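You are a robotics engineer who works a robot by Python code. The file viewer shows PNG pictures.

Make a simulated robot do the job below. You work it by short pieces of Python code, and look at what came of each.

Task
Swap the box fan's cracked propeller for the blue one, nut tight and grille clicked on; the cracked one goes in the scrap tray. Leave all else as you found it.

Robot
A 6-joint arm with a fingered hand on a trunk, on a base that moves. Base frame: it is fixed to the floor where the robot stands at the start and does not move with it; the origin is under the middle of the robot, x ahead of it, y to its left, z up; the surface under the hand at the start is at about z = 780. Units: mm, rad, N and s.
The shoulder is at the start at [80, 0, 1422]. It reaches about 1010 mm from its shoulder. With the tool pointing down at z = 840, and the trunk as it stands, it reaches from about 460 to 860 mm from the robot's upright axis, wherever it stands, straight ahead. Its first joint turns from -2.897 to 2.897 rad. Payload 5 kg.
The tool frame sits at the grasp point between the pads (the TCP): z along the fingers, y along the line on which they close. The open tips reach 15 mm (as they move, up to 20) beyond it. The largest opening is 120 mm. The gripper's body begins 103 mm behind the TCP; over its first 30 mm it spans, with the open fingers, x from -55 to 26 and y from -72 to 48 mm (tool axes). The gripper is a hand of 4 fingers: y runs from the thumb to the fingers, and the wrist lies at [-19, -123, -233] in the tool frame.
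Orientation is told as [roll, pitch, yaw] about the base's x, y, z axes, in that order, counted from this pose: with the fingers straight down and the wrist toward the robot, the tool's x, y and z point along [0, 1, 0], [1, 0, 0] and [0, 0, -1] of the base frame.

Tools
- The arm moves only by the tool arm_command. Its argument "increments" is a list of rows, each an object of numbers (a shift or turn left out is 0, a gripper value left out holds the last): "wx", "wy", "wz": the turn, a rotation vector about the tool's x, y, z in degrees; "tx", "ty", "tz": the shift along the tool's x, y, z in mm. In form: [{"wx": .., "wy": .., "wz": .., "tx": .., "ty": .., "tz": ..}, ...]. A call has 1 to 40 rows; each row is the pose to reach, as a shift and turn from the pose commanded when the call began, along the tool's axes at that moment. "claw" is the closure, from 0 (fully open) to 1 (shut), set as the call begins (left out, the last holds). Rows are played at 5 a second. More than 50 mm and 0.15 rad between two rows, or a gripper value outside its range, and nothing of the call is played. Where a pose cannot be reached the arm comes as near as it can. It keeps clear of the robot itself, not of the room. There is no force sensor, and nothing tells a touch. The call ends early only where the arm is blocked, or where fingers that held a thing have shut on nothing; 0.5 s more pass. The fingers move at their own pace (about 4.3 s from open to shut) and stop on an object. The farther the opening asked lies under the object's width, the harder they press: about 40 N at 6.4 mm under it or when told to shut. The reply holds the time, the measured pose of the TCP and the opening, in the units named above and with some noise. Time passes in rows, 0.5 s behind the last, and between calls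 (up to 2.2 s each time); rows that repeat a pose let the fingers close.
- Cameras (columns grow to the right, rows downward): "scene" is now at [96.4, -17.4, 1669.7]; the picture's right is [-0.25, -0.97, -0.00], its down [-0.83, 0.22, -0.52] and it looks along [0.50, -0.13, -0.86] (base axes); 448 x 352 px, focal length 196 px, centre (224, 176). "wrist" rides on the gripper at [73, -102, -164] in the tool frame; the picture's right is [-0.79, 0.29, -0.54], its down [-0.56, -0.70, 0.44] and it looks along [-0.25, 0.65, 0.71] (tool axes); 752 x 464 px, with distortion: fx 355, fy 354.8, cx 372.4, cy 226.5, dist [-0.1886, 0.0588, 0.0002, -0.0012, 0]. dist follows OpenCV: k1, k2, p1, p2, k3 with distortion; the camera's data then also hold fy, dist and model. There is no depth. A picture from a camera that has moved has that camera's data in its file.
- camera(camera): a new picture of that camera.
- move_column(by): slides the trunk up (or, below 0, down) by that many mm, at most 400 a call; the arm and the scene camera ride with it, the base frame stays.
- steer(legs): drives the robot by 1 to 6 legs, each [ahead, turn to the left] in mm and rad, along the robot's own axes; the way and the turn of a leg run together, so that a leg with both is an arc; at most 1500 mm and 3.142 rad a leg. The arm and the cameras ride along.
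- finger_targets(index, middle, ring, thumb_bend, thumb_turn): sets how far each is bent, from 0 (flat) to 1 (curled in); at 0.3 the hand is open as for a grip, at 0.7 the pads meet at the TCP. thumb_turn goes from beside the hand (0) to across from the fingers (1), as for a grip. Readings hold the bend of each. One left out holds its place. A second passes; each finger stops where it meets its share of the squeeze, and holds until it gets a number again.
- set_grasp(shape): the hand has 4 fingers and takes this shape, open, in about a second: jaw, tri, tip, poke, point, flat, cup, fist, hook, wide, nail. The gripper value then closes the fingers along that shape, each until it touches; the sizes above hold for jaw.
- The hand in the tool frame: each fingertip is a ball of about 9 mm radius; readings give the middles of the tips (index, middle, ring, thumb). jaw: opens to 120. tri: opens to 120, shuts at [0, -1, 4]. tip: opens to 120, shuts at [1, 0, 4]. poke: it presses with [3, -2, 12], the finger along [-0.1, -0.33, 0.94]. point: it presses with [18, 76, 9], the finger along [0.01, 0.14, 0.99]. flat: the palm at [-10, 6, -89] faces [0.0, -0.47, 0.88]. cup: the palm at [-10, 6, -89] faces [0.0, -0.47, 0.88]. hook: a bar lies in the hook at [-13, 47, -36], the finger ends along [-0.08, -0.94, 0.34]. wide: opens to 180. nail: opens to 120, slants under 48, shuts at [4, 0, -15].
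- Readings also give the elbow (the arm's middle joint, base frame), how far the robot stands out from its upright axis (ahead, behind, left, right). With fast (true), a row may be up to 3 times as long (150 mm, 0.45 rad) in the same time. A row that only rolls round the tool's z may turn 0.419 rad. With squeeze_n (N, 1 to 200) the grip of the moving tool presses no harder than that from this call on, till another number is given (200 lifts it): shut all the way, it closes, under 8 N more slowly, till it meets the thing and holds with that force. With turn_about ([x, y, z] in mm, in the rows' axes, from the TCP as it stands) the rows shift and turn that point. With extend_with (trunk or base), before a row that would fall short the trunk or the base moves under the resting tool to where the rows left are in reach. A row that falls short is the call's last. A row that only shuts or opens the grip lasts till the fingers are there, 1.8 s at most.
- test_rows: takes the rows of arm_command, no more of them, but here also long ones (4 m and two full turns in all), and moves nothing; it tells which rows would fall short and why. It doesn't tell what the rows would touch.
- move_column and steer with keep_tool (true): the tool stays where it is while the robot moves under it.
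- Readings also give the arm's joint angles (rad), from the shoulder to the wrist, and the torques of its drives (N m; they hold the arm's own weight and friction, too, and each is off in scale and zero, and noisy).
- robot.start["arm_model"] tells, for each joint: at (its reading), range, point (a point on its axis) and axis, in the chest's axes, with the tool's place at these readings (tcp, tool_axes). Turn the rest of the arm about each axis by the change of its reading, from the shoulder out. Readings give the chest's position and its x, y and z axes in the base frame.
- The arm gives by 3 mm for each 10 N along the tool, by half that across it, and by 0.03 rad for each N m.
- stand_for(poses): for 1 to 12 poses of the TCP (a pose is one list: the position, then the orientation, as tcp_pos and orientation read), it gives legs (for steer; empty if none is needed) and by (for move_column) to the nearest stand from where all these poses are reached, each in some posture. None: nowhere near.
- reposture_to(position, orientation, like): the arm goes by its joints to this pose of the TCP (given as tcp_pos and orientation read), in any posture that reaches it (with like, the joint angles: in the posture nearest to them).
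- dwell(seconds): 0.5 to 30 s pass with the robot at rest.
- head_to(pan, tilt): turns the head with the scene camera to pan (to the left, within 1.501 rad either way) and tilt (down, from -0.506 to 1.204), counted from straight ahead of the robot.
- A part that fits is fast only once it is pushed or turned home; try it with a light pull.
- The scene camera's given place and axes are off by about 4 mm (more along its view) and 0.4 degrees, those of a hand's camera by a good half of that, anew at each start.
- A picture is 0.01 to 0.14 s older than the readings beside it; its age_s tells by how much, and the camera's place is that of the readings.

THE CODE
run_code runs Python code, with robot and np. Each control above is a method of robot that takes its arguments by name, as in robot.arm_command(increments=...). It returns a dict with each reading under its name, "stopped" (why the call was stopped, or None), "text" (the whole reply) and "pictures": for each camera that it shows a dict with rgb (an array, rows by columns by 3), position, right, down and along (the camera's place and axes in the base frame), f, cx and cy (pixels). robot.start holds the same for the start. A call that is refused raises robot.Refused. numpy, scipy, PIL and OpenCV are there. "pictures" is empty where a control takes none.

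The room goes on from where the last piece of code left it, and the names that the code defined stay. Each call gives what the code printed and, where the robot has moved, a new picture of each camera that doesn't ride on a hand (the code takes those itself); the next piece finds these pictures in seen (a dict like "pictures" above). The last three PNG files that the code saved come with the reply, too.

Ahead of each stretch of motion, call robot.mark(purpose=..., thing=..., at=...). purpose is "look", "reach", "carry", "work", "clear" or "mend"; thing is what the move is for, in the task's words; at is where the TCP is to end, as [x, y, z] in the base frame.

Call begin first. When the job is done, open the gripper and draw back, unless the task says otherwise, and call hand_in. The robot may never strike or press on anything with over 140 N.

Request:
begin()

```text
The code runs in /workdir/runs/start0.
time: 0.0
tcp_pos: [501.1, -324.4, 963.9]
orientation: [0.001, 0.0, 0.0]
finger_gap: 119.5
shape: jaw
bend: [0.3, 0.3, 0.3, 0.3, 0.97]
fingertips: [[8.1, 67.9, 3.9], [-14.2, 69.2, 5.0], [-36.5, 69.2, -0.6], [-0.6, -69.4, 1.8]]
joint angles: [0.857, 0.278, 0.0, 1.876, 0.475, -1.682, -0.688]
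joint torques: [1.25, 22.63, -0.1, 11.28, 0.98, 1.95, 0.0]
elbow: [177.1, -113.6, 1040.0]
trunk travel left (down, up): [-701.0, 139.0]
robot x, y, heading: [-1.6, 2.3, -0.004]
stands out: [592.0, 296.0, 338.0, 398.0]
chest position: [1.3, 0.2, 1421.9]
chest axes: [[1.0, 0.0, -0.0001], [0.0, 1.0, 0.0001], [0.0001, -0.0001, 1.0]]
head pan, tilt: [-0.253, 1.03]
at 0 s; pictures: scene
```

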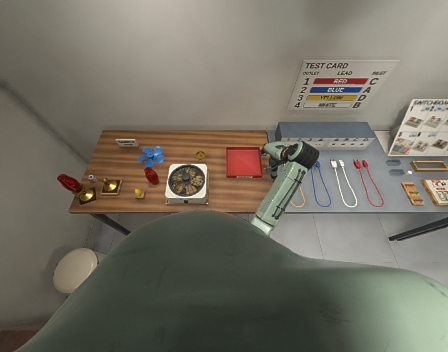

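```python
from PIL import Image
import cv2
s=robot.start
print({k:v for k,v in s.items() if k not in('pictures','text')})
r=robot.camera(camera='scene'); p=r['pictures']['scene']; print({k:v for k,v in p.items() if k!='rgb'})
S0=p
Image.fromarray(p['rgb']).crop((50,110,290,230)).resize((1440,720),Image.LANCZOS).save('a.png')
r=robot.camera(camera='wrist'); p=r['pictures']['wrist']; print({k:v for k,v in p.items() if k!='rgb'})
Image.fromarray(p['rgb']).save('b.png'); W0=p
```

```text
{'stopped': None, 'time': 0.0, 'tcp_pos': [501.1, -324.4, 963.9], 'orientation': [0.001, 0.0, 0.0], 'finger_gap': 119.5, 'shape': 'jaw', 'bend': [0.3, 0.3, 0.3, 0.3, 0.97], 'fingertips': [[8.1, 67.9, 3.9], [-14.2, 69.2, 5.0], [-36.5, 69.2, -0.6], [-0.6, -69.4, 1.8]], 'joint angles': [0.857, 0.278, 0.0, 1.876, 0.475, -1.682, -0.688], 'joint torques': [1.25, 22.63, -0.1, 11.28, 0.98, 1.95, 0.0], 'elbow': [177.1, -113.6, 1040.0], 'trunk travel left (down, up)': [-701.0, 139.0], 'robot x, y, heading': [-1.6, 2.3, -0.004], 'stands out': [592.0, 296.0, 338.0, 398.0], 'chest position': [1.3, 0.2, 1421.9], 'chest axes': [[1.0, 0.0, -0.0001], [0.0, 1.0, 0.0001], [0.0001, -0.0001, 1.0]], 'head pan, tilt': [-0.253, 1.03], 'arm_model': {'at': [0.85661, 0.27838, 0.0, 1.8771, 0.47525, -1.68302, -0.68696], 'range': [[-2.86234, 2.86234], [-1.15192, 2.16421], [0.0, 0.0], [0.03491, 2.56563], [-2.86234, 2.86234], [-2.00713, 2.00713], [-3.00197, 3.00197]], 'point': [[79.9, 0.2, 105.1], [79.9, 0.1, 0.1], [101.9, -25.2, -117.4], [177.6, -112.5, -380.7], [251.0, -197.2, -353.0], [377.2, -342.8, -225.4], [419.3, -342.9, -281.3]], 'axis': [[0.0001, -0.0001, -1.0], [-0.7556, -0.655, 0.0], [0.0, 0.0, 0.0], [-0.7556, -0.655, 0.0], [0.5462, -0.6301, 0.552], [-0.5065, -0.7733, -0.3815], [0.6018, -0.0003, -0.7986]], 'slides':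 [False, False, False, False, False, False, False], 'tcp': [500.1, -323.5, -458.4], 'tool_axes': [[0.0001, 1.0, -0.0002], [1.0, -0.0001, 0.0], [0.0, -0.0002, -1.0]]}}
{'position': array([  96.4,  -17.4, 1669.7]), 'right': array([-2.511e-01, -9.680e-01, -1.000e-04]), 'down': array([-0.8294,  0.2152, -0.5156]), 'along': array([ 0.4991, -0.1294, -0.8568]), 'f': 196.2, 'cx': 224.0, 'cy': 176.0, 'age_s': 0.035}
{'position': array([ 399.3, -252. , 1127.6]), 'right': array([ 0.2863, -0.7892,  0.5432]), 'down': array([-0.7011, -0.559 , -0.4425]), 'along': array([ 0.653 , -0.2542, -0.7134]), 'f': 355.0, 'cx': 372.4, 'cy': 226.5, 'fy': 354.8, 'dist': array([-0.1886,  0.0588,  0.0002, -0.0012,  0.    ]), 'model': 'radial', 'age_s': 0.043}
at 0 s; pictures: a.png, b.png
```

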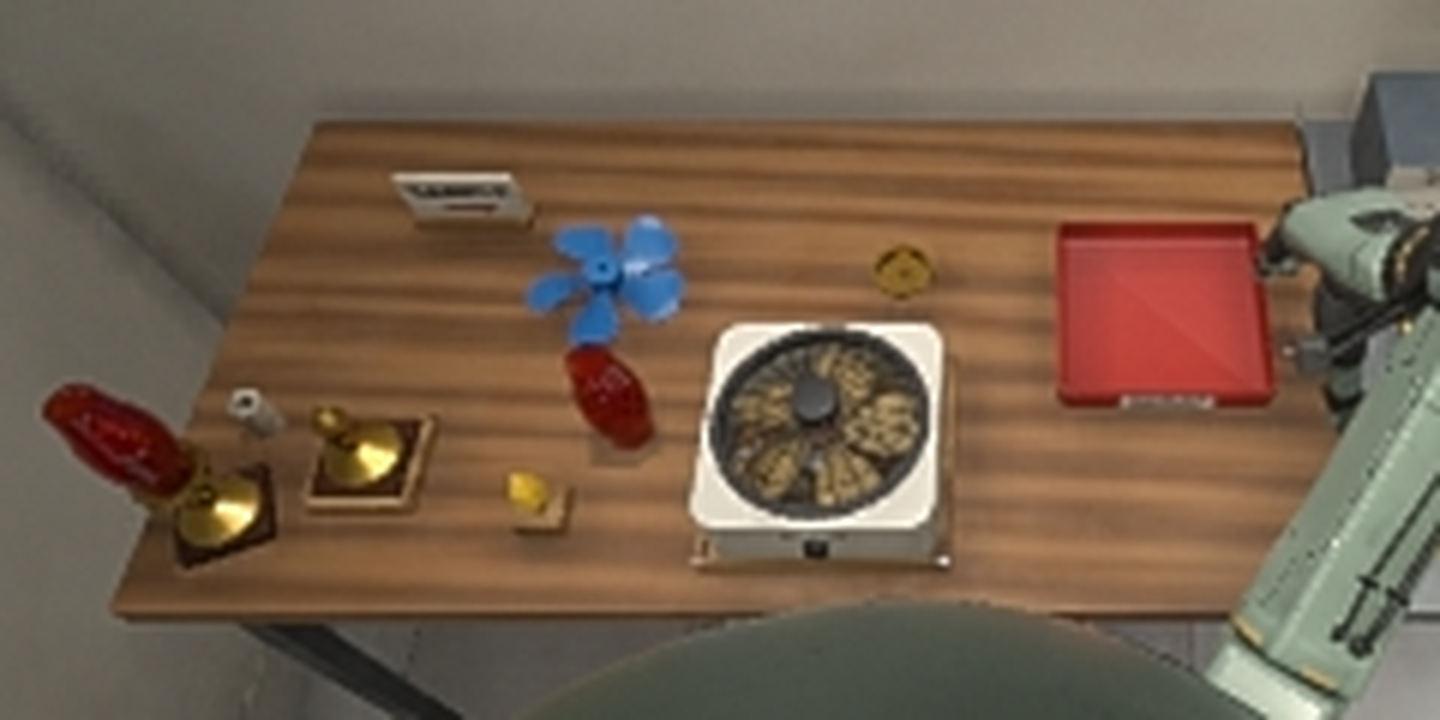

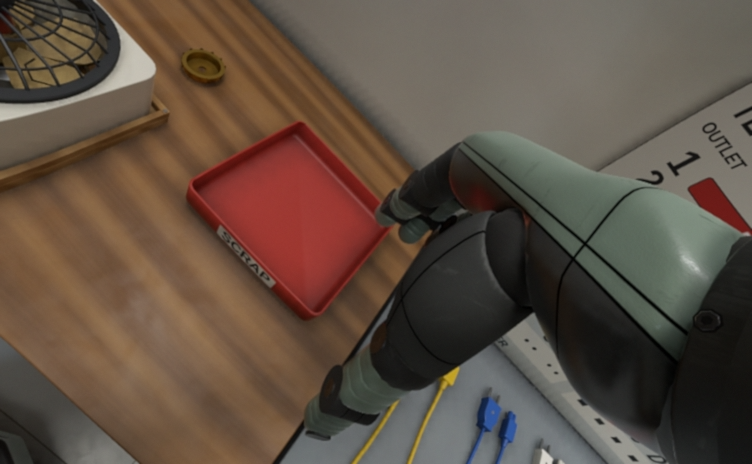

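```python
from scipy.spatial.transform import Rotation as Rot
np.set_printoptions(precision=3,suppress=True)
def ray(p,u,v):
    if 'dist' in p:
        K=np.array([[p['f'],0,p['cx']],[0,p['fy'],p['cy']],[0,0,1]])
        x,y=cv2.undistortPointsIter(np.array([[[u,v]]],float),K,np.array(p['dist']),None,None,(3,100,1e-9))[0,0]
    else: x,y=(u-p['cx'])/p['f'],(v-p['cy'])/p['f']
    d=p['along']+x*p['right']+y*p['down']; return np.array(p['position']),d/np.linalg.norm(d)
def hit(p,u,v,z):
    o,d=ray(p,u,v); return o+d*(z-o[2])/d[2]
def proj(p,P):
    P=np.atleast_2d(P)-p['position']; c=np.c_[P@p['right'],P@p['down'],P@p['along']]
    if 'dist' in p:
        K=np.array([[p['f'],0,p['cx']],[0,p['fy'],p['cy']],[0,0,1]])
        return cv2.projectPoints(c,np.zeros(3),np.zeros(3),K,np.array(p['dist']))[0][:,0]
    return c[:,:2]/c[:,2:]*p['f']+[p['cx'],p['cy']]
def tri(*obs):
    A=np.zeros((3,3));b=np.zeros(3);R=[ray(*o) for o in obs]
    for o,d in R:
        M=np.eye(3)-np.outer(d,d);A+=M;b+=M@o
    X=np.linalg.solve(A,b); return X,[round(float(np.linalg.norm(np.cross(X-o,d))),1) for o,d in R]
def shot(cam,n=4):
    ps=[robot.camera(camera=cam)['pictures'][cam] for _ in range(n)]
    p=dict(ps[-1]); p['rgb']=np.mean([q['rgb'] for q in ps],0).round().astype(np.uint8)
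    for k in('position','right','down','along'): p[k]=np.mean([q[k] for q in ps],0)
    return p
from PIL import ImageDraw
def crop(p,box,sc,name,pts=None,gamma=1.0,grid=None):
    a=(255*(p['rgb']/255.)**gamma).astype(np.uint8)
    im=Image.fromarray(a).crop(box).resize((int((box[2]-box[0])*sc),int((box[3]-box[1])*sc)),Image.BICUBIC)
    d=ImageDraw.Draw(im)
    g=grid or (10 if sc>=5 else 20 if sc>=3 else 50)
    for u in range((box[0]//g+1)*g,box[2],g):
        x=(u+.5-box[0])*sc; d.line([x,0,x,8],fill='yellow'); d.text((x+2,8),str(u),fill='yellow')
    for v in range((box[1]//g+1)*g,box[3],g):
        y=(v+.5-box[1])*sc; d.line([0,y,8,y],fill='yellow'); d.text((10,y-4),str(v),fill='yellow')
    if pts is not None:
        for u,v in proj(p,np.array(pts,float)):
            x=(u+.5-box[0])*sc;y=(v+.5-box[1])*sc; d.ellipse([x-1.5,y-1.5,x+1.5,y+1.5],fill='lime')
    im.save(name)
S0=shot('scene',8)
crop(S0,(105,128,225,215),12,'a.png')
crop(W0,(0,0,250,200),5,'b.png',gamma=0.7)
print(tri((S0,200,154.7),(W0,203,65)))
print(tri((S0,226.5,147),(W0,302,122)),tri((S0,226,176),(W0,188,182)),tri((S0,262,176),(W0,313,316)))
print(tri((S0,206,164.5),(W0,155,68)))
```

```text
(array([788.603, -55.452, 774.084]), [0.9, 0.9])
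(array([ 797.645, -214.572,  785.771]), [0.9, 0.9]) (array([ 610.063, -161.326,  785.112]), [0.9, 0.9]) (array([ 571.831, -355.559,  759.986]), [3.2, 3.2])
(array([662.105, -69.888, 848.279]), [1.3, 1.3])
at 0 s; pictures: a.png, b.png
```

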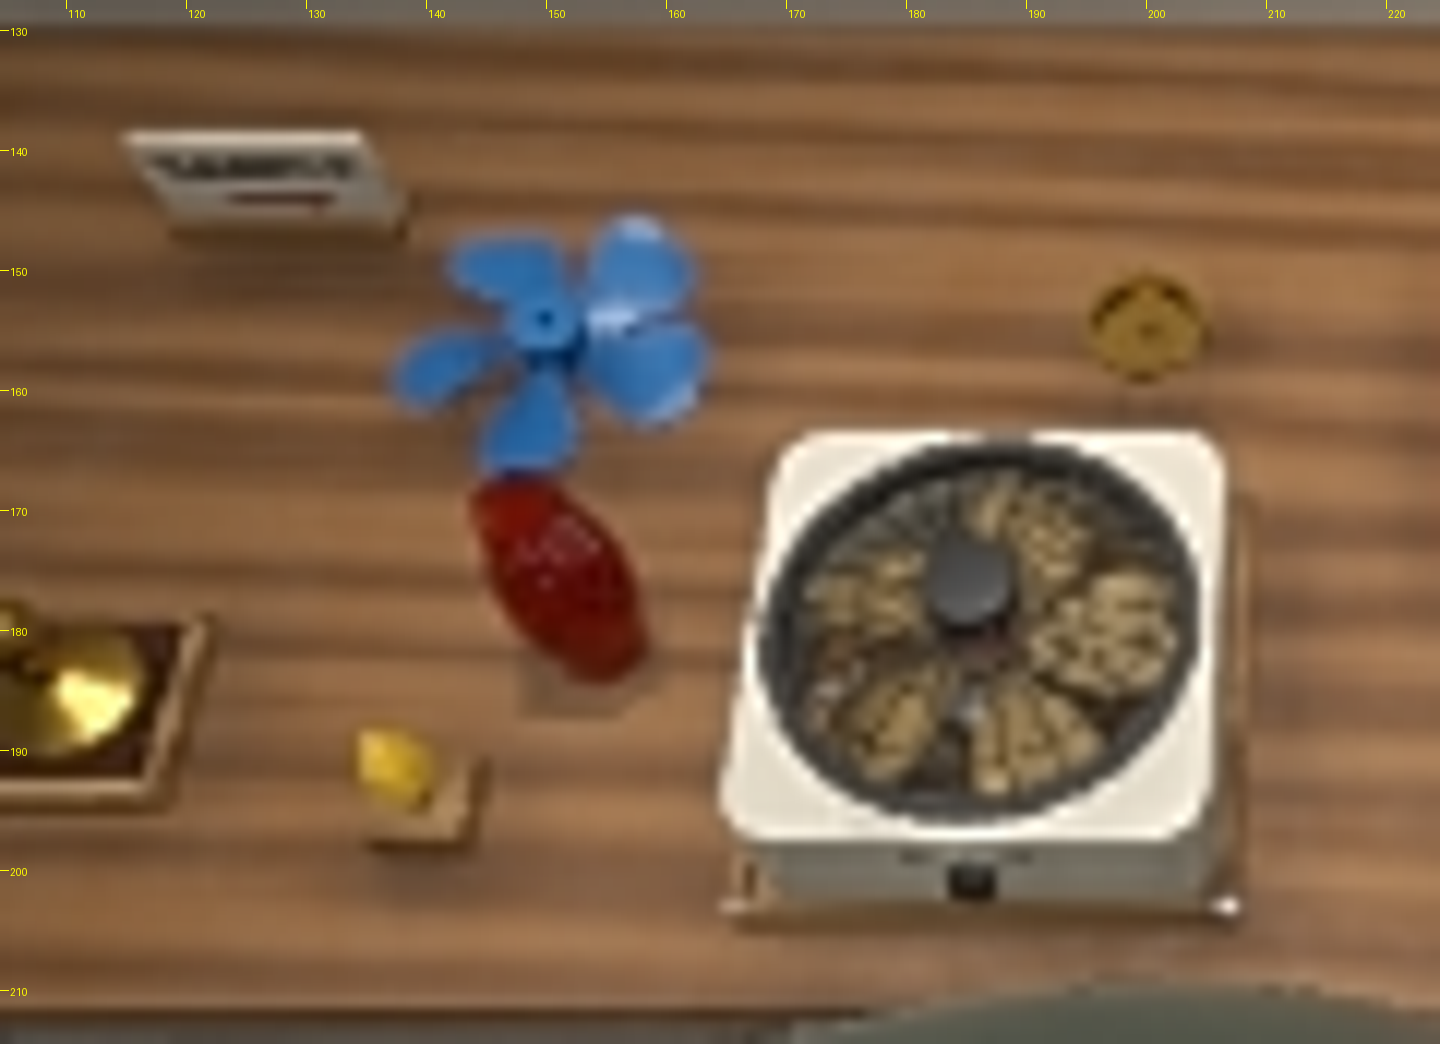

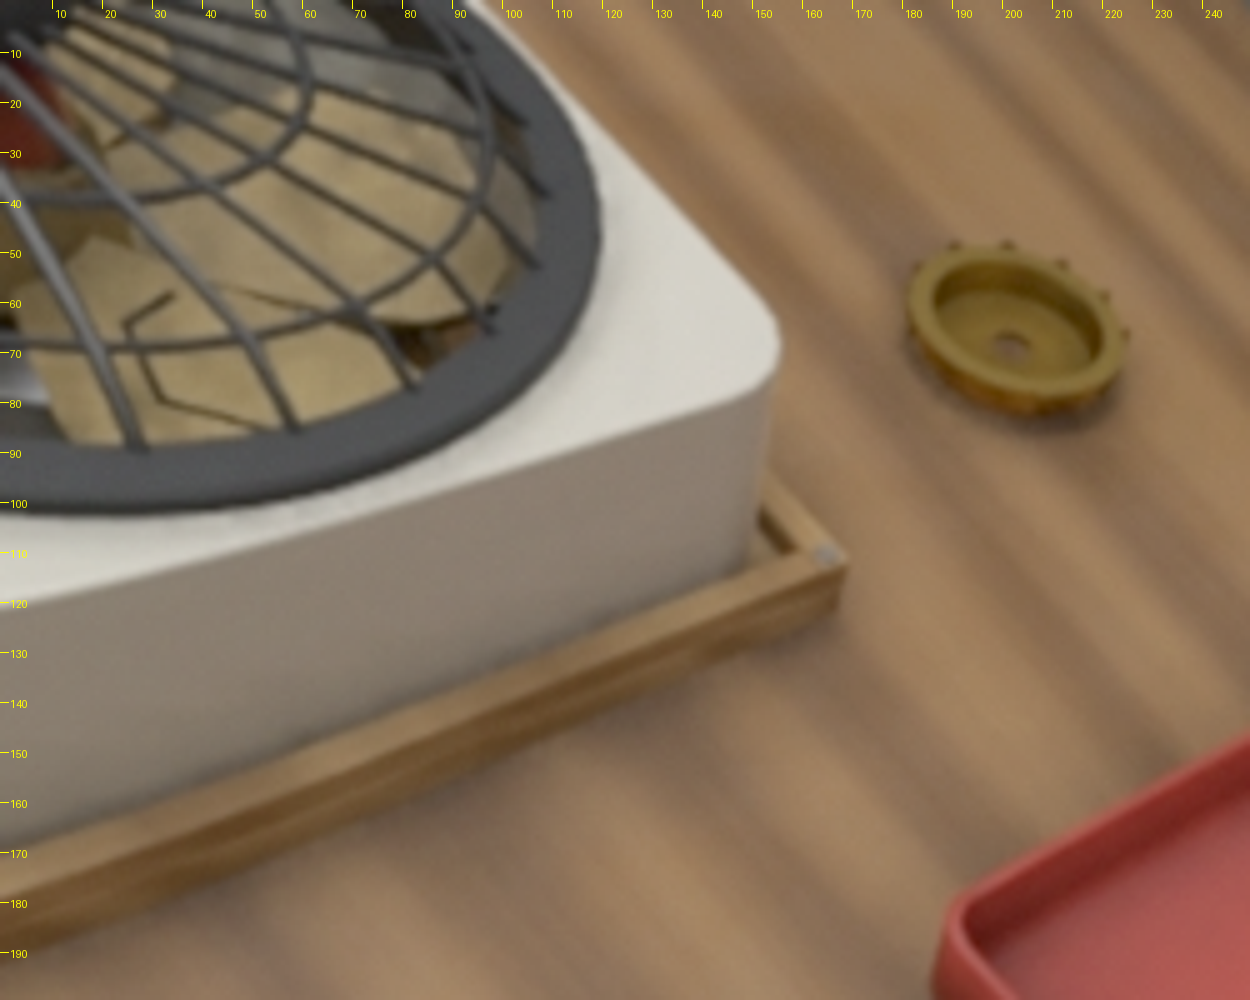

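```python
for n,u,v,z in [('fanc',186,180.3,850),('knob',185.2,175.5,900),('knob',185.2,175.5,920),('f1',168,163.5,848),('f2',206.7,163.5,848),('f3',205.5,197.5,848),('f4',164,197.5,848),
 ('blue',149.8,154,800),('chim base',154.5,181,770),('chimtop',147,169.5,890),('edge',120,212,770),('edge',250,212,770),('back',120,130.5,770),('back',266,130.5,770),('right',272,200,770),('sign',118,147,770),('sign',138,147,770),('flame',139,195,770)]:
    print(n,hit(S0,u,v,z))
# ortho map
def ortho(p,z,x0,x1,y0,y1,sc,name,g=50,gamma=1.0):
    xs=np.arange(x1,x0,-1/sc); ys=np.arange(y1,y0,-1/sc)
    X,Y=np.meshgrid(xs,ys,indexing='ij')
    uv=proj(p,np.c_[X.ravel(),Y.ravel(),np.full(X.size,z)]).reshape(*X.shape,2).astype(np.float32)
    a=cv2.remap(p['rgb'],uv[...,0],uv[...,1],cv2.INTER_CUBIC)
    a=(255*(a/255.)**gamma).astype(np.uint8)
    im=Image.fromarray(a); d=ImageDraw.Draw(im)
    for x in range(int(np.ceil(x0/g)*g),int(x1),g):
        d.text((0,(x1-x)*sc),str(x),fill='yellow')
        for y in range(int(np.ceil(y0/g)*g),int(y1),g):
            d.ellipse([(y1-y)*sc-1,(x1-x)*sc-1,(y1-y)*sc+1,(x1-x)*sc+1],fill='lime')
    for y in range(int(np.ceil(y0/g)*g),int(y1),g): d.text(((y1-y)*sc,0),str(y),fill='yellow')
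    if name: im.save(name)
    return im
ortho(S0,768,350,1100,-500,600,1.2,'a.png')
ortho(W0,768,350,1100,-500,600,1.2,'b.png')
```

```text
fanc [596.442  41.899 850.   ]
knob [592.042  37.917 900.   ]
knob [579.163  36.48  920.   ]
f1 [718.329 115.42  848.   ]
f2 [668.92 -75.   848.  ]
f3 [484.976 -30.485 848.   ]
f4 [532.772 153.735 848.   ]
blue [844.308 213.976 800.   ]
chim base [682.728 209.08  770.   ]
chimtop [676.87  208.585 890.   ]
edge [550.355 382.818 770.   ]
edge [ 392.992 -223.73   770.   ]
back [1102.73   389.996  770.   ]
back [ 874.603 -489.092  770.   ]
right [ 425.232 -349.834  770.   ]
sign [969.377 399.599 770.   ]
sign [939.862 285.856 770.   ]
flame [619.9   291.013 770.   ]
at 0 s; pictures: a.png, b.png
```

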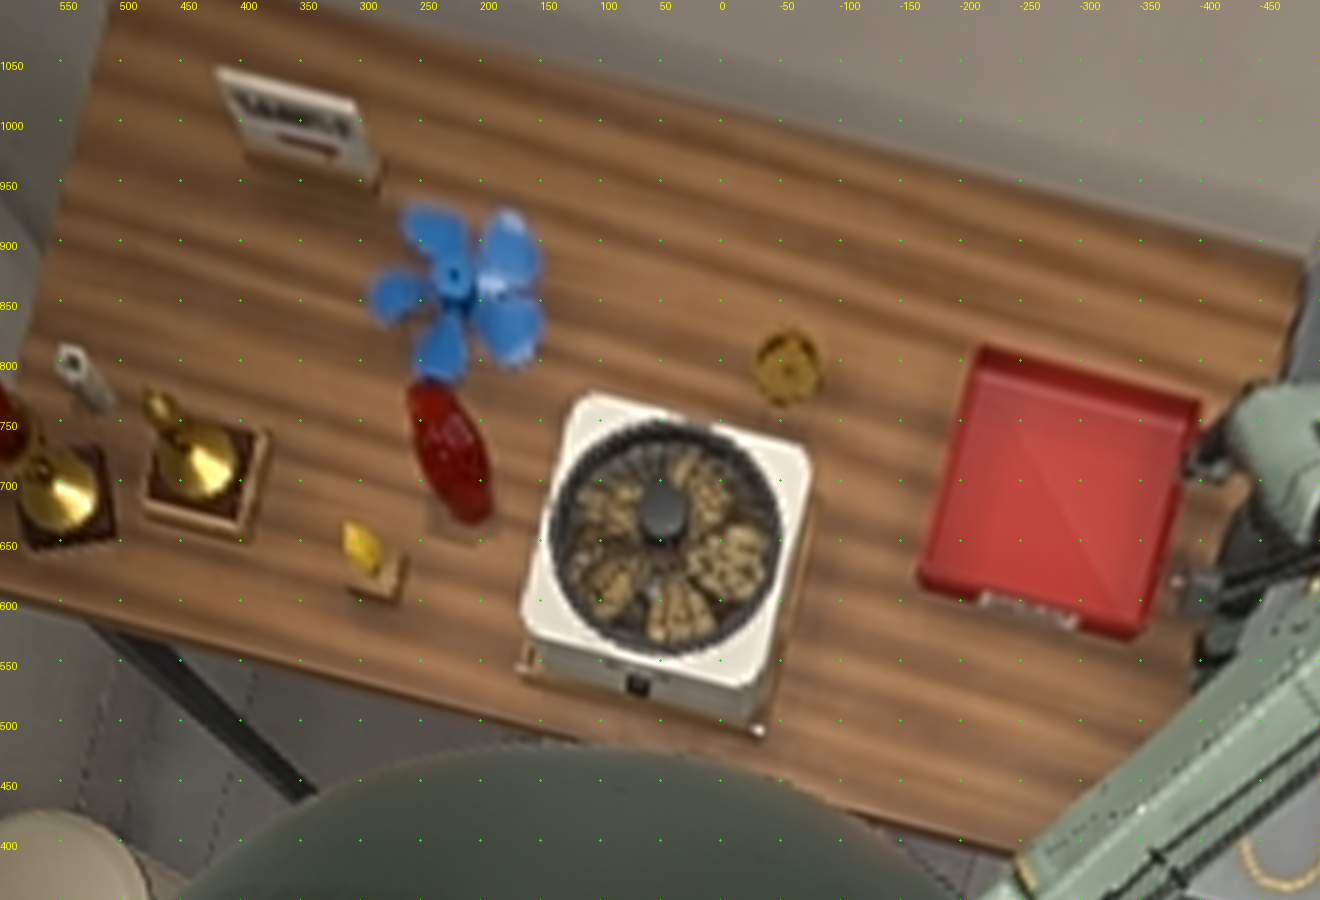

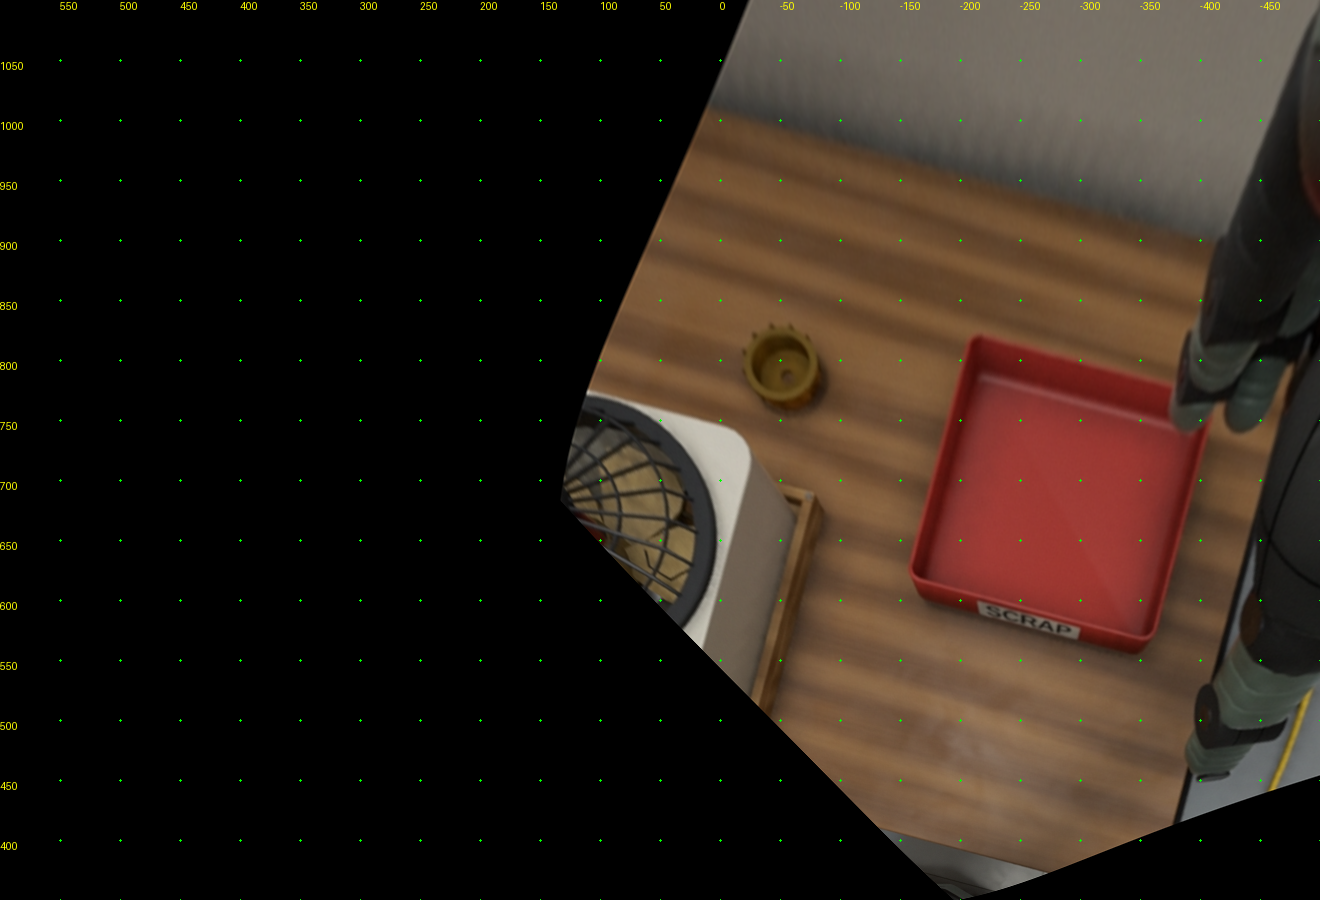

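```python
AM=s['arm_model']; q0=np.array(AM['at']); RG=np.array(AM['range']); PT=np.array(AM['point']); AX=np.array(AM['axis'])
T0=np.array(AM['tcp']); RT0=np.array(AM['tool_axes']).T
B0=np.array([[0,1,0],[1,0,0],[0,0,-1.]]).T
chest=np.array(s['chest position'])
def fk(q,ch=None,allp=False):
    ch=chest if ch is None else ch
    R=np.eye(3);t=np.zeros(3);ps=[]
    for i in range(7):
        ps.append(R@PT[i]+t+ch)
        if i==2: continue
        Ri=Rot.from_rotvec(AX[i]/np.linalg.norm(AX[i])*(q[i]-q0[i])).as_matrix()
        t=t+R@(PT[i]-Ri@PT[i]);R=R@Ri
    return (R@T0+t+ch,R@RT0,ps) if allp else (R@T0+t+ch,R@RT0)
from scipy.optimize import least_squares
IDX=[0,1,3,4,5,6]
def ik(P,R,qi,ch=None):
    def f(x):
        q=np.zeros(7);q[IDX]=x;p,r=fk(q,ch)
        return np.r_[p-P,200*Rot.from_matrix(r@R.T).as_rotvec()]
    x0=np.clip(np.array(qi)[IDX],RG[IDX,0]+1e-4,RG[IDX,1]-1e-4)
    o=least_squares(f,x0,bounds=(RG[IDX,0],RG[IDX,1]));q=np.zeros(7);q[IDX]=o.x
    return q,np.linalg.norm(o.fun)
def Rof(o): return Rot.from_euler('xyz',o).as_matrix()@B0
def Ry(deg): return Rof([0,0,np.radians(deg)])
for sg in(1,-1):
    q=q0.copy()
    for a in range(0,200,15):
        q,e=ik(np.array([596,42,860.]),Ry(sg*a),q); print(sg*a,q,round(e,1),fk(q,allp=True)[2][3])
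```

```text
0 [-0.057  0.05   0.     1.858 -0.036 -1.262  0.056] 0.0 [ 140.016    3.69  1017.314]
15 [ 0.022  0.07   0.     1.833  0.177 -1.281 -0.28 ] 0.0 [ 148.488   -1.137 1018.624]
30 [ 0.087  0.115  0.     1.779  0.361 -1.355 -0.591] 0.0 [ 165.918   -7.055 1021.985]
45 [ 0.133  0.177  0.     1.699  0.502 -1.461 -0.867] 0.0 [ 189.932  -14.152 1028.028]
60 [ 0.157  0.251  0.     1.597  0.597 -1.582 -1.115] 0.0 [ 218.032  -21.304 1037.216]
75 [ 0.162  0.331  0.     1.48   0.649 -1.703 -1.346] 0.0 [ 248.093  -26.924 1049.633]
90 [ 0.151  0.415  0.     1.352  0.661 -1.817 -1.572] 0.0 [ 278.384  -29.605 1064.957]
105 [ 0.127  0.497  0.     1.218  0.634 -1.918 -1.799] 0.0 [ 307.41   -28.434 1082.496]
120 [ 0.092  0.574  0.     1.086  0.572 -2.002 -2.034] 0.0 [ 333.773  -23.062 1101.18 ]
135 [ 0.051  0.691  0.     0.844  0.471 -2.007 -2.294] 13.9 [ 370.157  -14.243 1132.926]
150 [ 0.004  0.823  0.     0.579  0.338 -2.007 -2.567] 17.3 [ 406.108   -0.827 1173.58 ]
165 [-0.045  0.89   0.     0.446  0.202 -2.007 -2.808] 16.6 [ 421.54    15.838 1195.701]
180 [-0.1    0.916  0.     0.39   0.068 -2.007 -3.002] 18.0 [ 426.062   34.96  1204.843]
195 [-0.179  0.915  0.     0.381 -0.049 -2.007 -3.002] 49.7 [ 422.028   62.066 1204.482]
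0 [-0.057  0.05   0.     1.858 -0.036 -1.262  0.056] 0.0 [ 140.016    3.69  1017.314]
-15 [-0.139  0.055  0.     1.851 -0.246 -1.308  0.392] 0.0 [ 141.78     8.823 1017.648]
-30 [-0.213  0.086  0.     1.814 -0.422 -1.407  0.7  ] 0.0 [ 153.25    15.941 1019.744]
-45 [-0.271  0.139  0.     1.748 -0.551 -1.537  0.975] 0.0 [ 172.441   25.643 1024.151]
-60 [-0.307  0.207  0.     1.658 -0.632 -1.679  1.223] 0.0 [ 196.939   37.038 1031.473]
-75 [-0.323  0.284  0.     1.55  -0.668 -1.817  1.458] 0.0 [ 224.634   48.351 1042.026]
-90 [-0.321  0.366  0.     1.427 -0.659 -1.941  1.692] 0.0 [ 253.859   57.716 1055.72 ]
-105 [-0.304  0.435  0.     1.304 -0.611 -2.007  1.934] 9.5 [ 278.438   62.281 1069.114]
-120 [-0.278  0.518  0.     1.126 -0.528 -2.007  2.202] 30.6 [ 307.415   64.896 1087.438]
-135 [-0.238  0.829  0.     0.526 -0.355 -2.007  2.564] 33.7 [ 398.354   77.288 1175.465]
-150 [-0.194  0.898  0.     0.406 -0.214 -2.007  2.804] 26.2 [ 417.314   66.303 1198.474]
-165 [-0.142  0.922  0.     0.371 -0.078 -2.007  3.002] 20.7 [ 425.479   49.744 1206.783]
-180 [-0.063  0.934  0.     0.352  0.04  -2.007  3.002] 47.0 [ 430.863   22.544 1210.984]
-195 [ 0.029  1.069  0.     0.035  0.196 -1.823  3.002] 78.9 [ 456.627  -10.604 1260.074]
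at 0 s; pictures: none, as the robot has not moved
```

```python
from scipy.spatial.transform import Slerp
C={'p':np.array([501.3,-323.8,963.7]),'R':B0.copy(),'last':s}
def rep(r):
    C['last']=r
    print('t',r['time'],'stop',r['stopped'],'tcp',r['tcp_pos'],'ori',np.degrees(r['orientation']).round(1),'gap',r['finger_gap'],'cmd',C['p'].round(1))
    print('  tips',r['fingertips'],'bend',r['bend'],'\n  q',r['joint angles'],'tq',r['joint torques'],'chest',r['chest position'])
def mkrows(poses):
    rows=[]
    for p,R in poses:
        t=C['R'].T@(np.array(p)-C['p']); w=np.degrees(Rot.from_matrix(C['R'].T@R).as_rotvec())
        rows.append(dict(tx=float(t[0]),ty=float(t[1]),tz=float(t[2]),wx=float(w[0]),wy=float(w[1]),wz=float(w[2])))
    return rows
def path(wps,step=35,ang=0.13,ease=True,smooth=0):
    P=[C['p']]+[np.array(w[0],float) for w in wps]; Rs=[C['R']]
    for w in wps: Rs.append(Rs[-1] if w[1] is None else w[1])
    L=[0]
    for i in range(1,len(P)):
        L.append(L[-1]+max(np.linalg.norm(P[i]-P[i-1])/step,Rot.from_matrix(Rs[i-1].T@Rs[i]).magnitude()/ang,1e-4))
    L=np.array(L);P=np.array(P);sl=Slerp(L,Rot.from_matrix(Rs))
    n=max(1,int(np.ceil(L[-1]+(1 if ease and L[-1]>2 else 0)-1e-6)))
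    w=np.ones(n)
    if ease and n>3: w[0]=w[-1]=.5
    ss=np.minimum(np.cumsum(w)/w.sum()*L[-1],L[-1])
    pp=np.array([[np.interp(x,L,P[:,k]) for k in range(3)] for x in np.r_[0,ss]])
    for _ in range(smooth): pp[1:-1]=.25*pp[:-2]+.5*pp[1:-1]+.25*pp[2:]
    return [(pp[i+1],sl(x).as_matrix()) for i,x in enumerate(ss)]
def play(poses,quiet=False,**kw):
    r=robot.arm_command(increments=mkrows(poses),**kw)
    C['p'],C['R']=np.array(poses[-1][0],float),poses[-1][1]
    C['last']=r
    if r['stopped'] or 'short' in r['text']: print('!!!',r['text'])
    if not quiet: rep(r)
    return r
def go(*wps,step=35,ang=0.13,smooth=0,**kw): return play(path(wps,step,ang,smooth=smooth),**kw)
def grip(claw,n=1,**kw): return play([(C['p'],C['R'])]*n,claw=claw,**kw)
robot.mark(purpose='reach',thing='grille',at=[595,40,900])
r=robot.set_grasp(shape='tri'); rep(r)
r=go(([565,-70,1000],Ry(0)),step=42,claw=0.3); print(r['text'])
W1=shot('wrist'); crop(W1,(0,0,752,464),2,'a.png',gamma=.8)
```

```text
t 0.9 stop None tcp [501.0, -324.4, 964.0] ori [0.1 0.  0. ] gap 118.8 cmd [ 501.3 -323.8  963.7]
  tips [[11.1, 67.6, 3.5], [-11.5, 68.8, 4.6], [-32.5, -9.8, -63.5], [-0.1, -70.7, 2.3]] bend [0.31, 0.3, 0.94, 0.3, 0.97] 
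  q [0.857, 0.278, 0.0, 1.878, 0.475, -1.682, -0.686] tq [0.2, 22.13, -0.13, 11.88, 1.07, 1.84, 0.0] chest [1.2, 0.2, 1421.9]
t 3.0 stop None tcp [563.2, -70.1, 999.8] ori [-0.2  0.1  0.1] gap 83.2 cmd [ 565.  -70. 1000.]
  tips [[11.4, 51.0, 4.4], [-11.2, 50.7, 5.3], [-32.6, -8.2, -66.1], [-0.8, -52.5, 3.0]] bend [0.42, 0.42, 0.95, 0.43, 0.99] 
  q [0.241, 0.152, 0.0, 2.183, 0.143, -1.703, -0.176] tq [1.71, 18.53, 0.29, 10.94, 0.41, 2.3, -0.03] chest [1.2, 0.4, 1421.9]
time: 3.0
tcp_pos: [563.2, -70.1, 999.8]
orientation: [-0.004, 0.001, 0.001]
finger_gap: 83.2
shape: tri
bend: [0.42, 0.42, 0.95, 0.43, 0.99]
fingertips: [[11.4, 51.0, 4.4], [-11.2, 50.7, 5.3], [-32.6, -8.2, -66.1], [-0.8, -52.5, 3.0]]
joint angles: [0.241, 0.152, 0.0, 2.183, 0.143, -1.703, -0.176]
joint torques: [1.71, 18.53, 0.29, 10.94, 0.41, 2.3, -0.03]
elbow: [178.4, -23.3, 1027.5]
joints allow a turn about the tool's z of: [1.222, -1.047]
trunk travel left (down, up): [-701.0, 139.0]
robot x, y, heading: [-1.6, 2.3, -0.004]
stands out: [650.0, 296.0, 338.0, 338.0]
chest position: [1.2, 0.4, 1421.9]
chest axes: [[1.0, -0.0001, 0.0], [0.0001, 1.0, 0.0], [0.0, 0.0, 1.0]]
head pan, tilt: [-0.253, 1.03]
at 3 s; pictures: scene, a.png
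```

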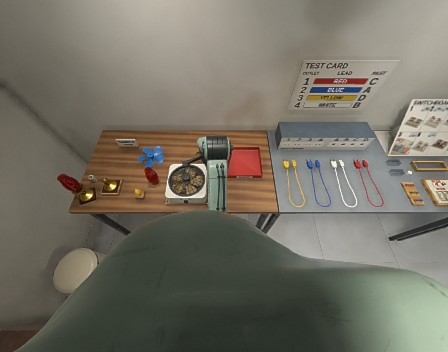

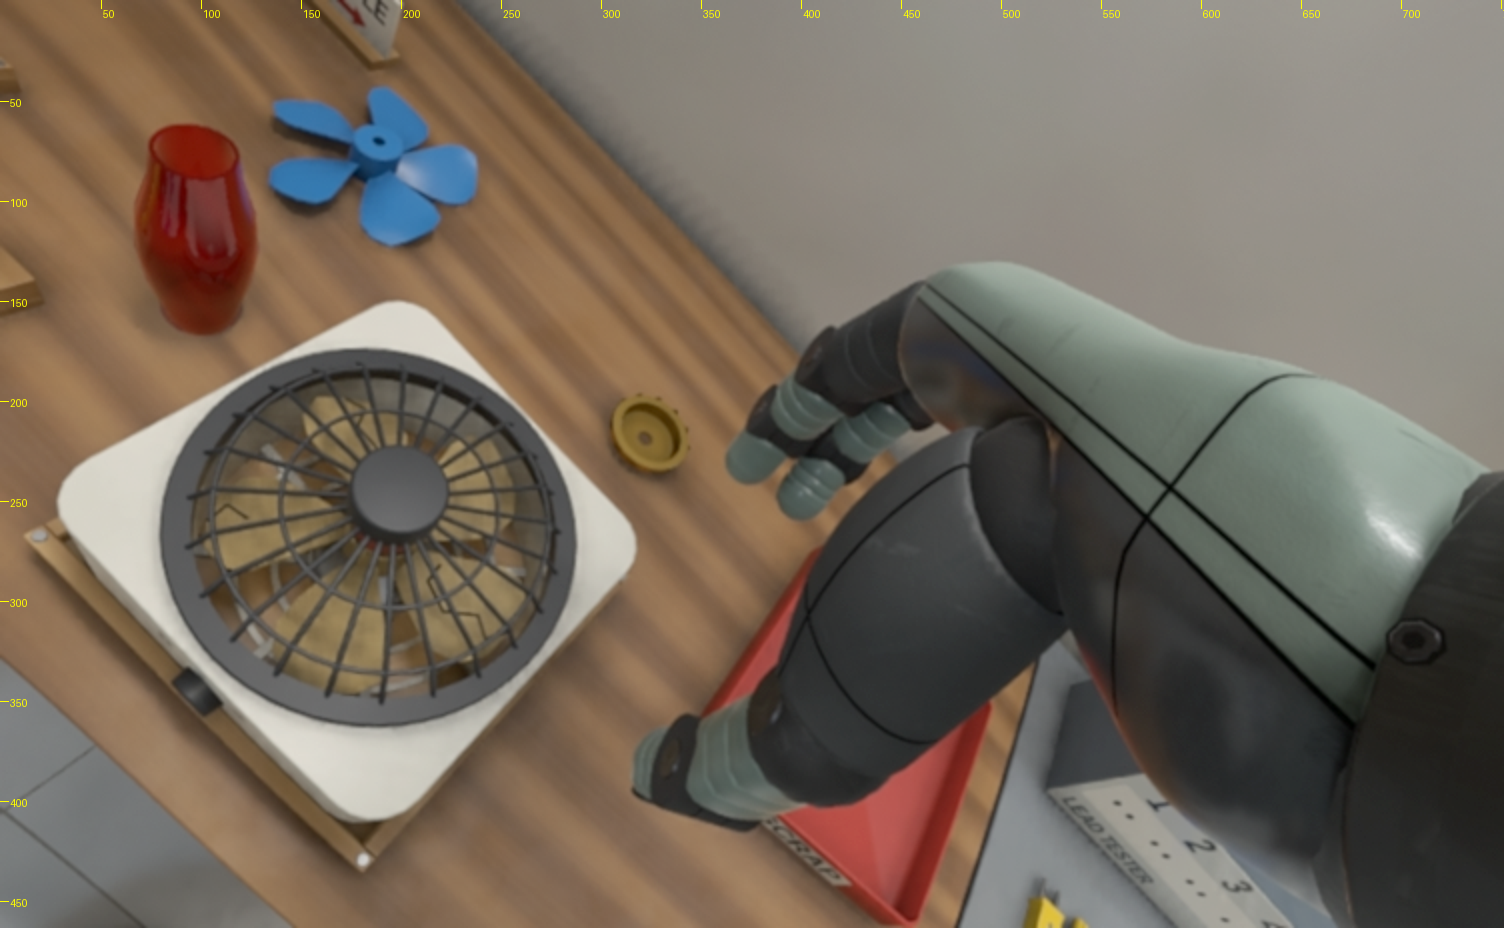

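```python
crop(W1,(60,150,320,390),5,'a.png',gamma=.7)
crop(W1,(125,35,250,130),10,'b.png',gamma=.8)
print('knob',tri((S0,185.2,175.8),(W1,200,244)))
print('blue',tri((S0,149.8,154),(W1,189,70.3)))
print('gold hole',tri((W0,201.7,68.7),(W1,322.3,218.7)),tri((W0,201.7,68.7),(W1,322.3,218.7),(S0,200.4,155)))
print('screw',tri((S0,206.5,203),(W1,181.3,429.3)),tri((S0,165.7,203),(W1,19.3,267.3)))
print('chim',tri((S0,147.3,169.8),(W1,97,75)))
```

```text
knob (array([579.616,  34.206, 915.155]), [3.0, 3.0])
blue (array([855.784, 219.042, 783.29 ]), [2.4, 2.4])
gold hole (array([773.02 , -61.832, 779.236]), [0.8, 0.8]) (array([779.041, -59.82 , 776.361]), [1.2, 4.5, 5.5])
screw (array([470.176, -31.588, 819.557]), [1.9, 1.9]) (array([521.633, 154.595, 806.854]), [3.2, 3.2])
chim (array([674.992, 208.061, 886.319]), [2.0, 2.0])
at 3 s; pictures: a.png, b.png
```

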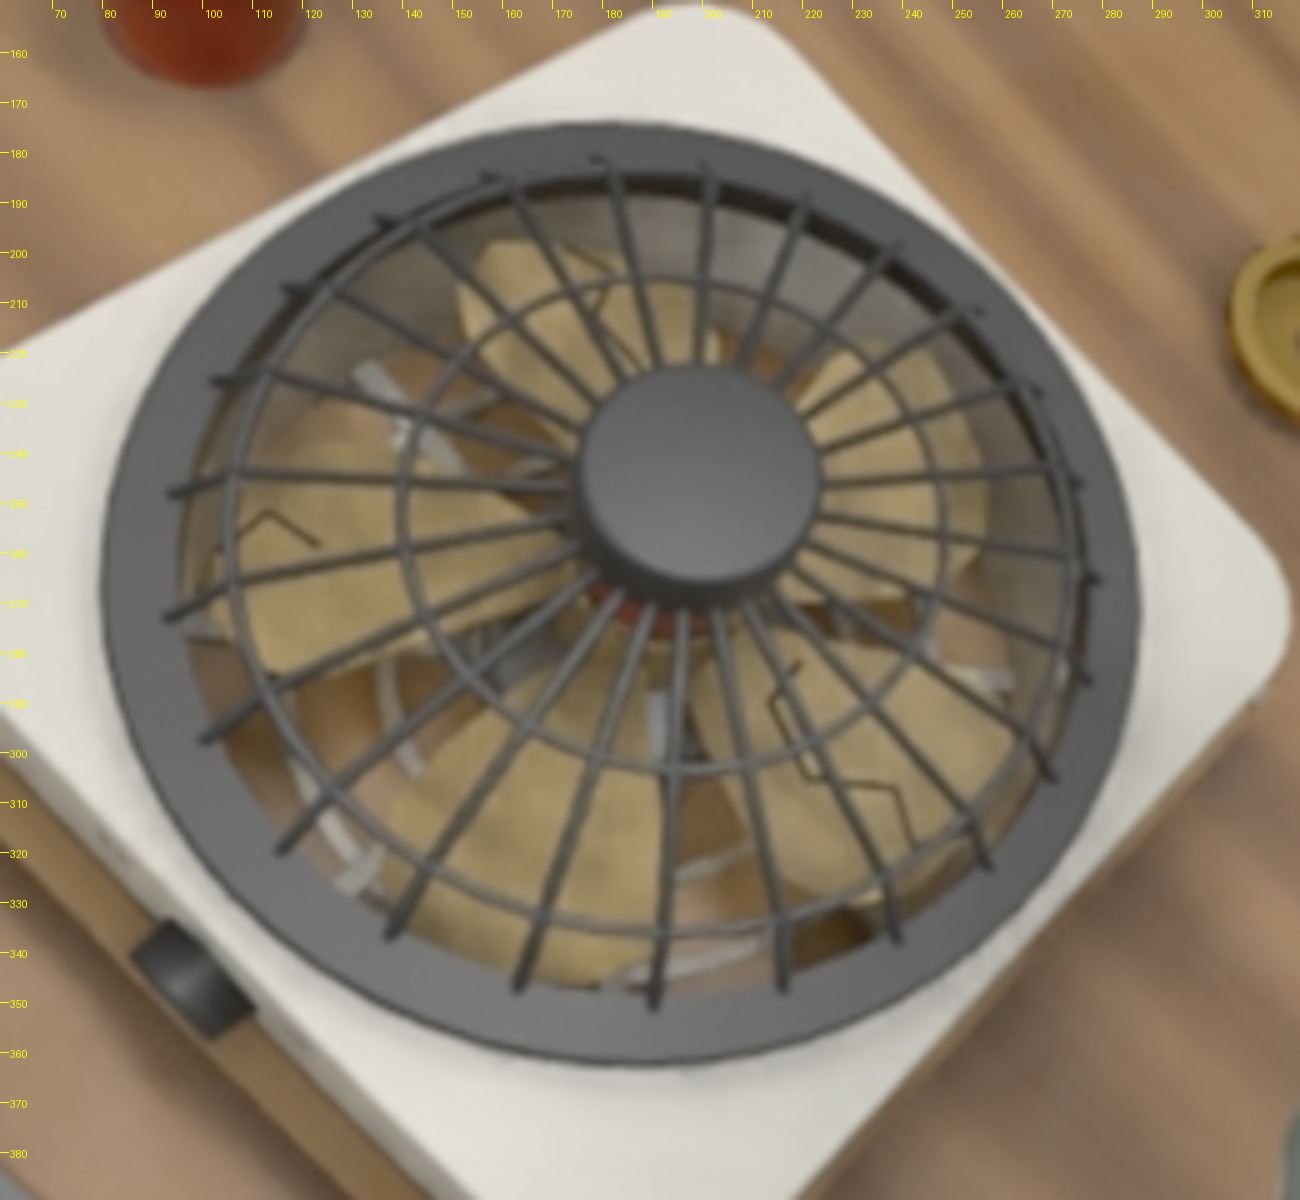

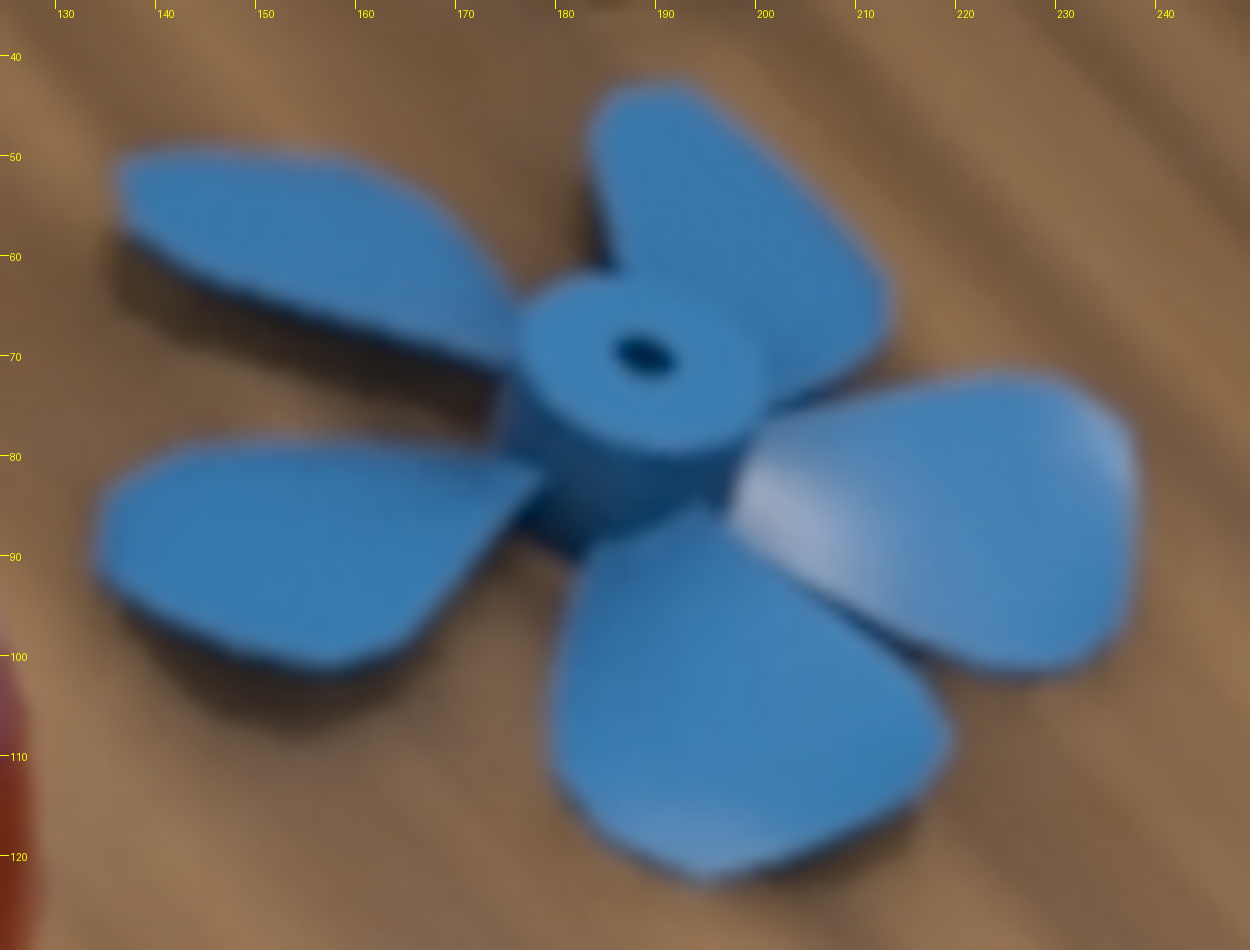

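```python
from scipy.ndimage import map_coordinates, gaussian_filter1d
def circ(c,r,n=60,a0=0,a1=360):
    a=np.radians(np.linspace(a0,a1,n,endpoint=False)); return np.c_[c[0]+r*np.cos(a),c[1]+r*np.sin(a),np.full(n,c[2])]
def fitc(obs,x0,fix={}):
    rays=[ray(p,u,v) for p,uv in obs for u,v in uv]; O=np.array([r[0] for r in rays]);D=np.array([r[1] for r in rays])
    fr=[i for i in range(4) if i not in fix]
    def full(y):
        x=np.zeros(4);x[fr]=y
        for i in fix:x[i]=fix[i]
        return x
    def f(y):
        x=full(y);P=O+D*((x[2]-O[:,2])/D[:,2])[:,None]; return np.linalg.norm(P[:,:2]-x[:2],axis=1)-x[3]
    o=least_squares(f,np.array(x0,float)[fr],loss='soft_l1',f_scale=.4); return full(o.x),float(np.std(o.fun))
def px(L,box,sc): return [(box[0]+x/sc-.5,box[1]+y/sc-.5) for x,y in L]
rim1=px([(100,570),(130,420),(230,270),(400,158),(610,121),(800,157),(980,280),(1100,440),(1141,610),(1100,790),(950,970),(800,1045),(640,1064),(450,1030),(280,930),(150,770)],(60,150),5)
rim0=px([(0,512),(120,513),(280,492),(420,443),(540,355),(600,240),(585,140),(520,55),(470,0)],(0,0),5)
x,e=fitc([(W1,rim1),(W0,rim0)],[590,40,850,88]);print(x,e)
kn=px([(580,470),(600,412),(690,362),(770,385),(820,470),(800,540),(700,582),(620,550)],(60,150),5)
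for z in(880,890,900,910,920):print(fitc([(W1,kn)],[590,40,900,20],{2:z}))
for z in(840,850,860):print(fitc([(W1,rim1)],[590,40,900,88],{2:z}))
r1=px([(402,510),(440,385),(530,305),(660,281),(790,310),(900,400),(942,520),(910,660),(810,742),(680,770),(540,730),(440,640)],(60,150),5)
for z in(870,880,890):print(fitc([(W1,r1)],[590,40,900,40],{2:z}))
```

```text
[593.092  35.186 851.939  89.519] 1.3347103278590675
(array([595.499,  35.534, 880.   ,  19.756]), 0.2677089766436788)
(array([590.841,  34.37 , 890.   ,  19.06 ]), 0.25815373342577236)
(array([586.182,  33.206, 900.   ,  18.364]), 0.24861047803579836)
(array([581.523,  32.042, 910.   ,  17.668]), 0.23907964987743358)
(array([576.865,  30.878, 920.   ,  16.972]), 0.22956159251362723)
(array([597.678,  36.556, 840.   ,  92.699]), 0.8483067341679336)
(array([593.524,  35.507, 850.   ,  89.837]), 0.8217423478367968)
(array([589.371,  34.457, 860.   ,  86.975]), 0.7951752296312099)
(array([591.963,  34.813, 870.   ,  44.891]), 0.33100174587202535)
(array([587.583,  33.714, 880.   ,  43.366]), 0.319746545928247)
(array([583.203,  32.616, 890.   ,  41.841]), 0.3084917923677309)
at 3 s; pictures: none, as the robot has not moved
```

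```python
robot.mark(purpose='reach',thing='grille',at=[593,35,885])
r=go(([590,20,960],None),([593,35,925],None),step=35,smooth=1,claw=0.47)
W2=shot('wrist'); crop(W2,(0,0,752,464),2,'a.png',gamma=.8)
u,v=proj(W2,[593,35,880])[0].astype(int); print(u,v)
crop(W2,(u-70,v-70,u+70,v+60),8,'b.png',gamma=.6,pts=circ([593,35,886],19.3,24))
```

```text
t 4.4 stop None tcp [590.4, 34.8, 924.8] ori [-0.2  0.1  0.1] gap 62.2 cmd [593.  35. 925.]
  tips [[12.0, 41.3, 5.0], [-11.1, 41.2, 4.4], [-32.6, -8.2, -66.1], [-0.5, -41.9, 3.7]] bend [0.49, 0.49, 0.95, 0.49, 1.0] 
  q [-0.04, 0.094, 0.0, 2.007, -0.026, -1.457, 0.035] tq [0.46, 16.67, 0.25, 12.56, 0.19, 2.47, 0.12] chest [1.3, 0.4, 1421.9]
332 318
at 4 s; pictures: scene, a.png, b.png
```

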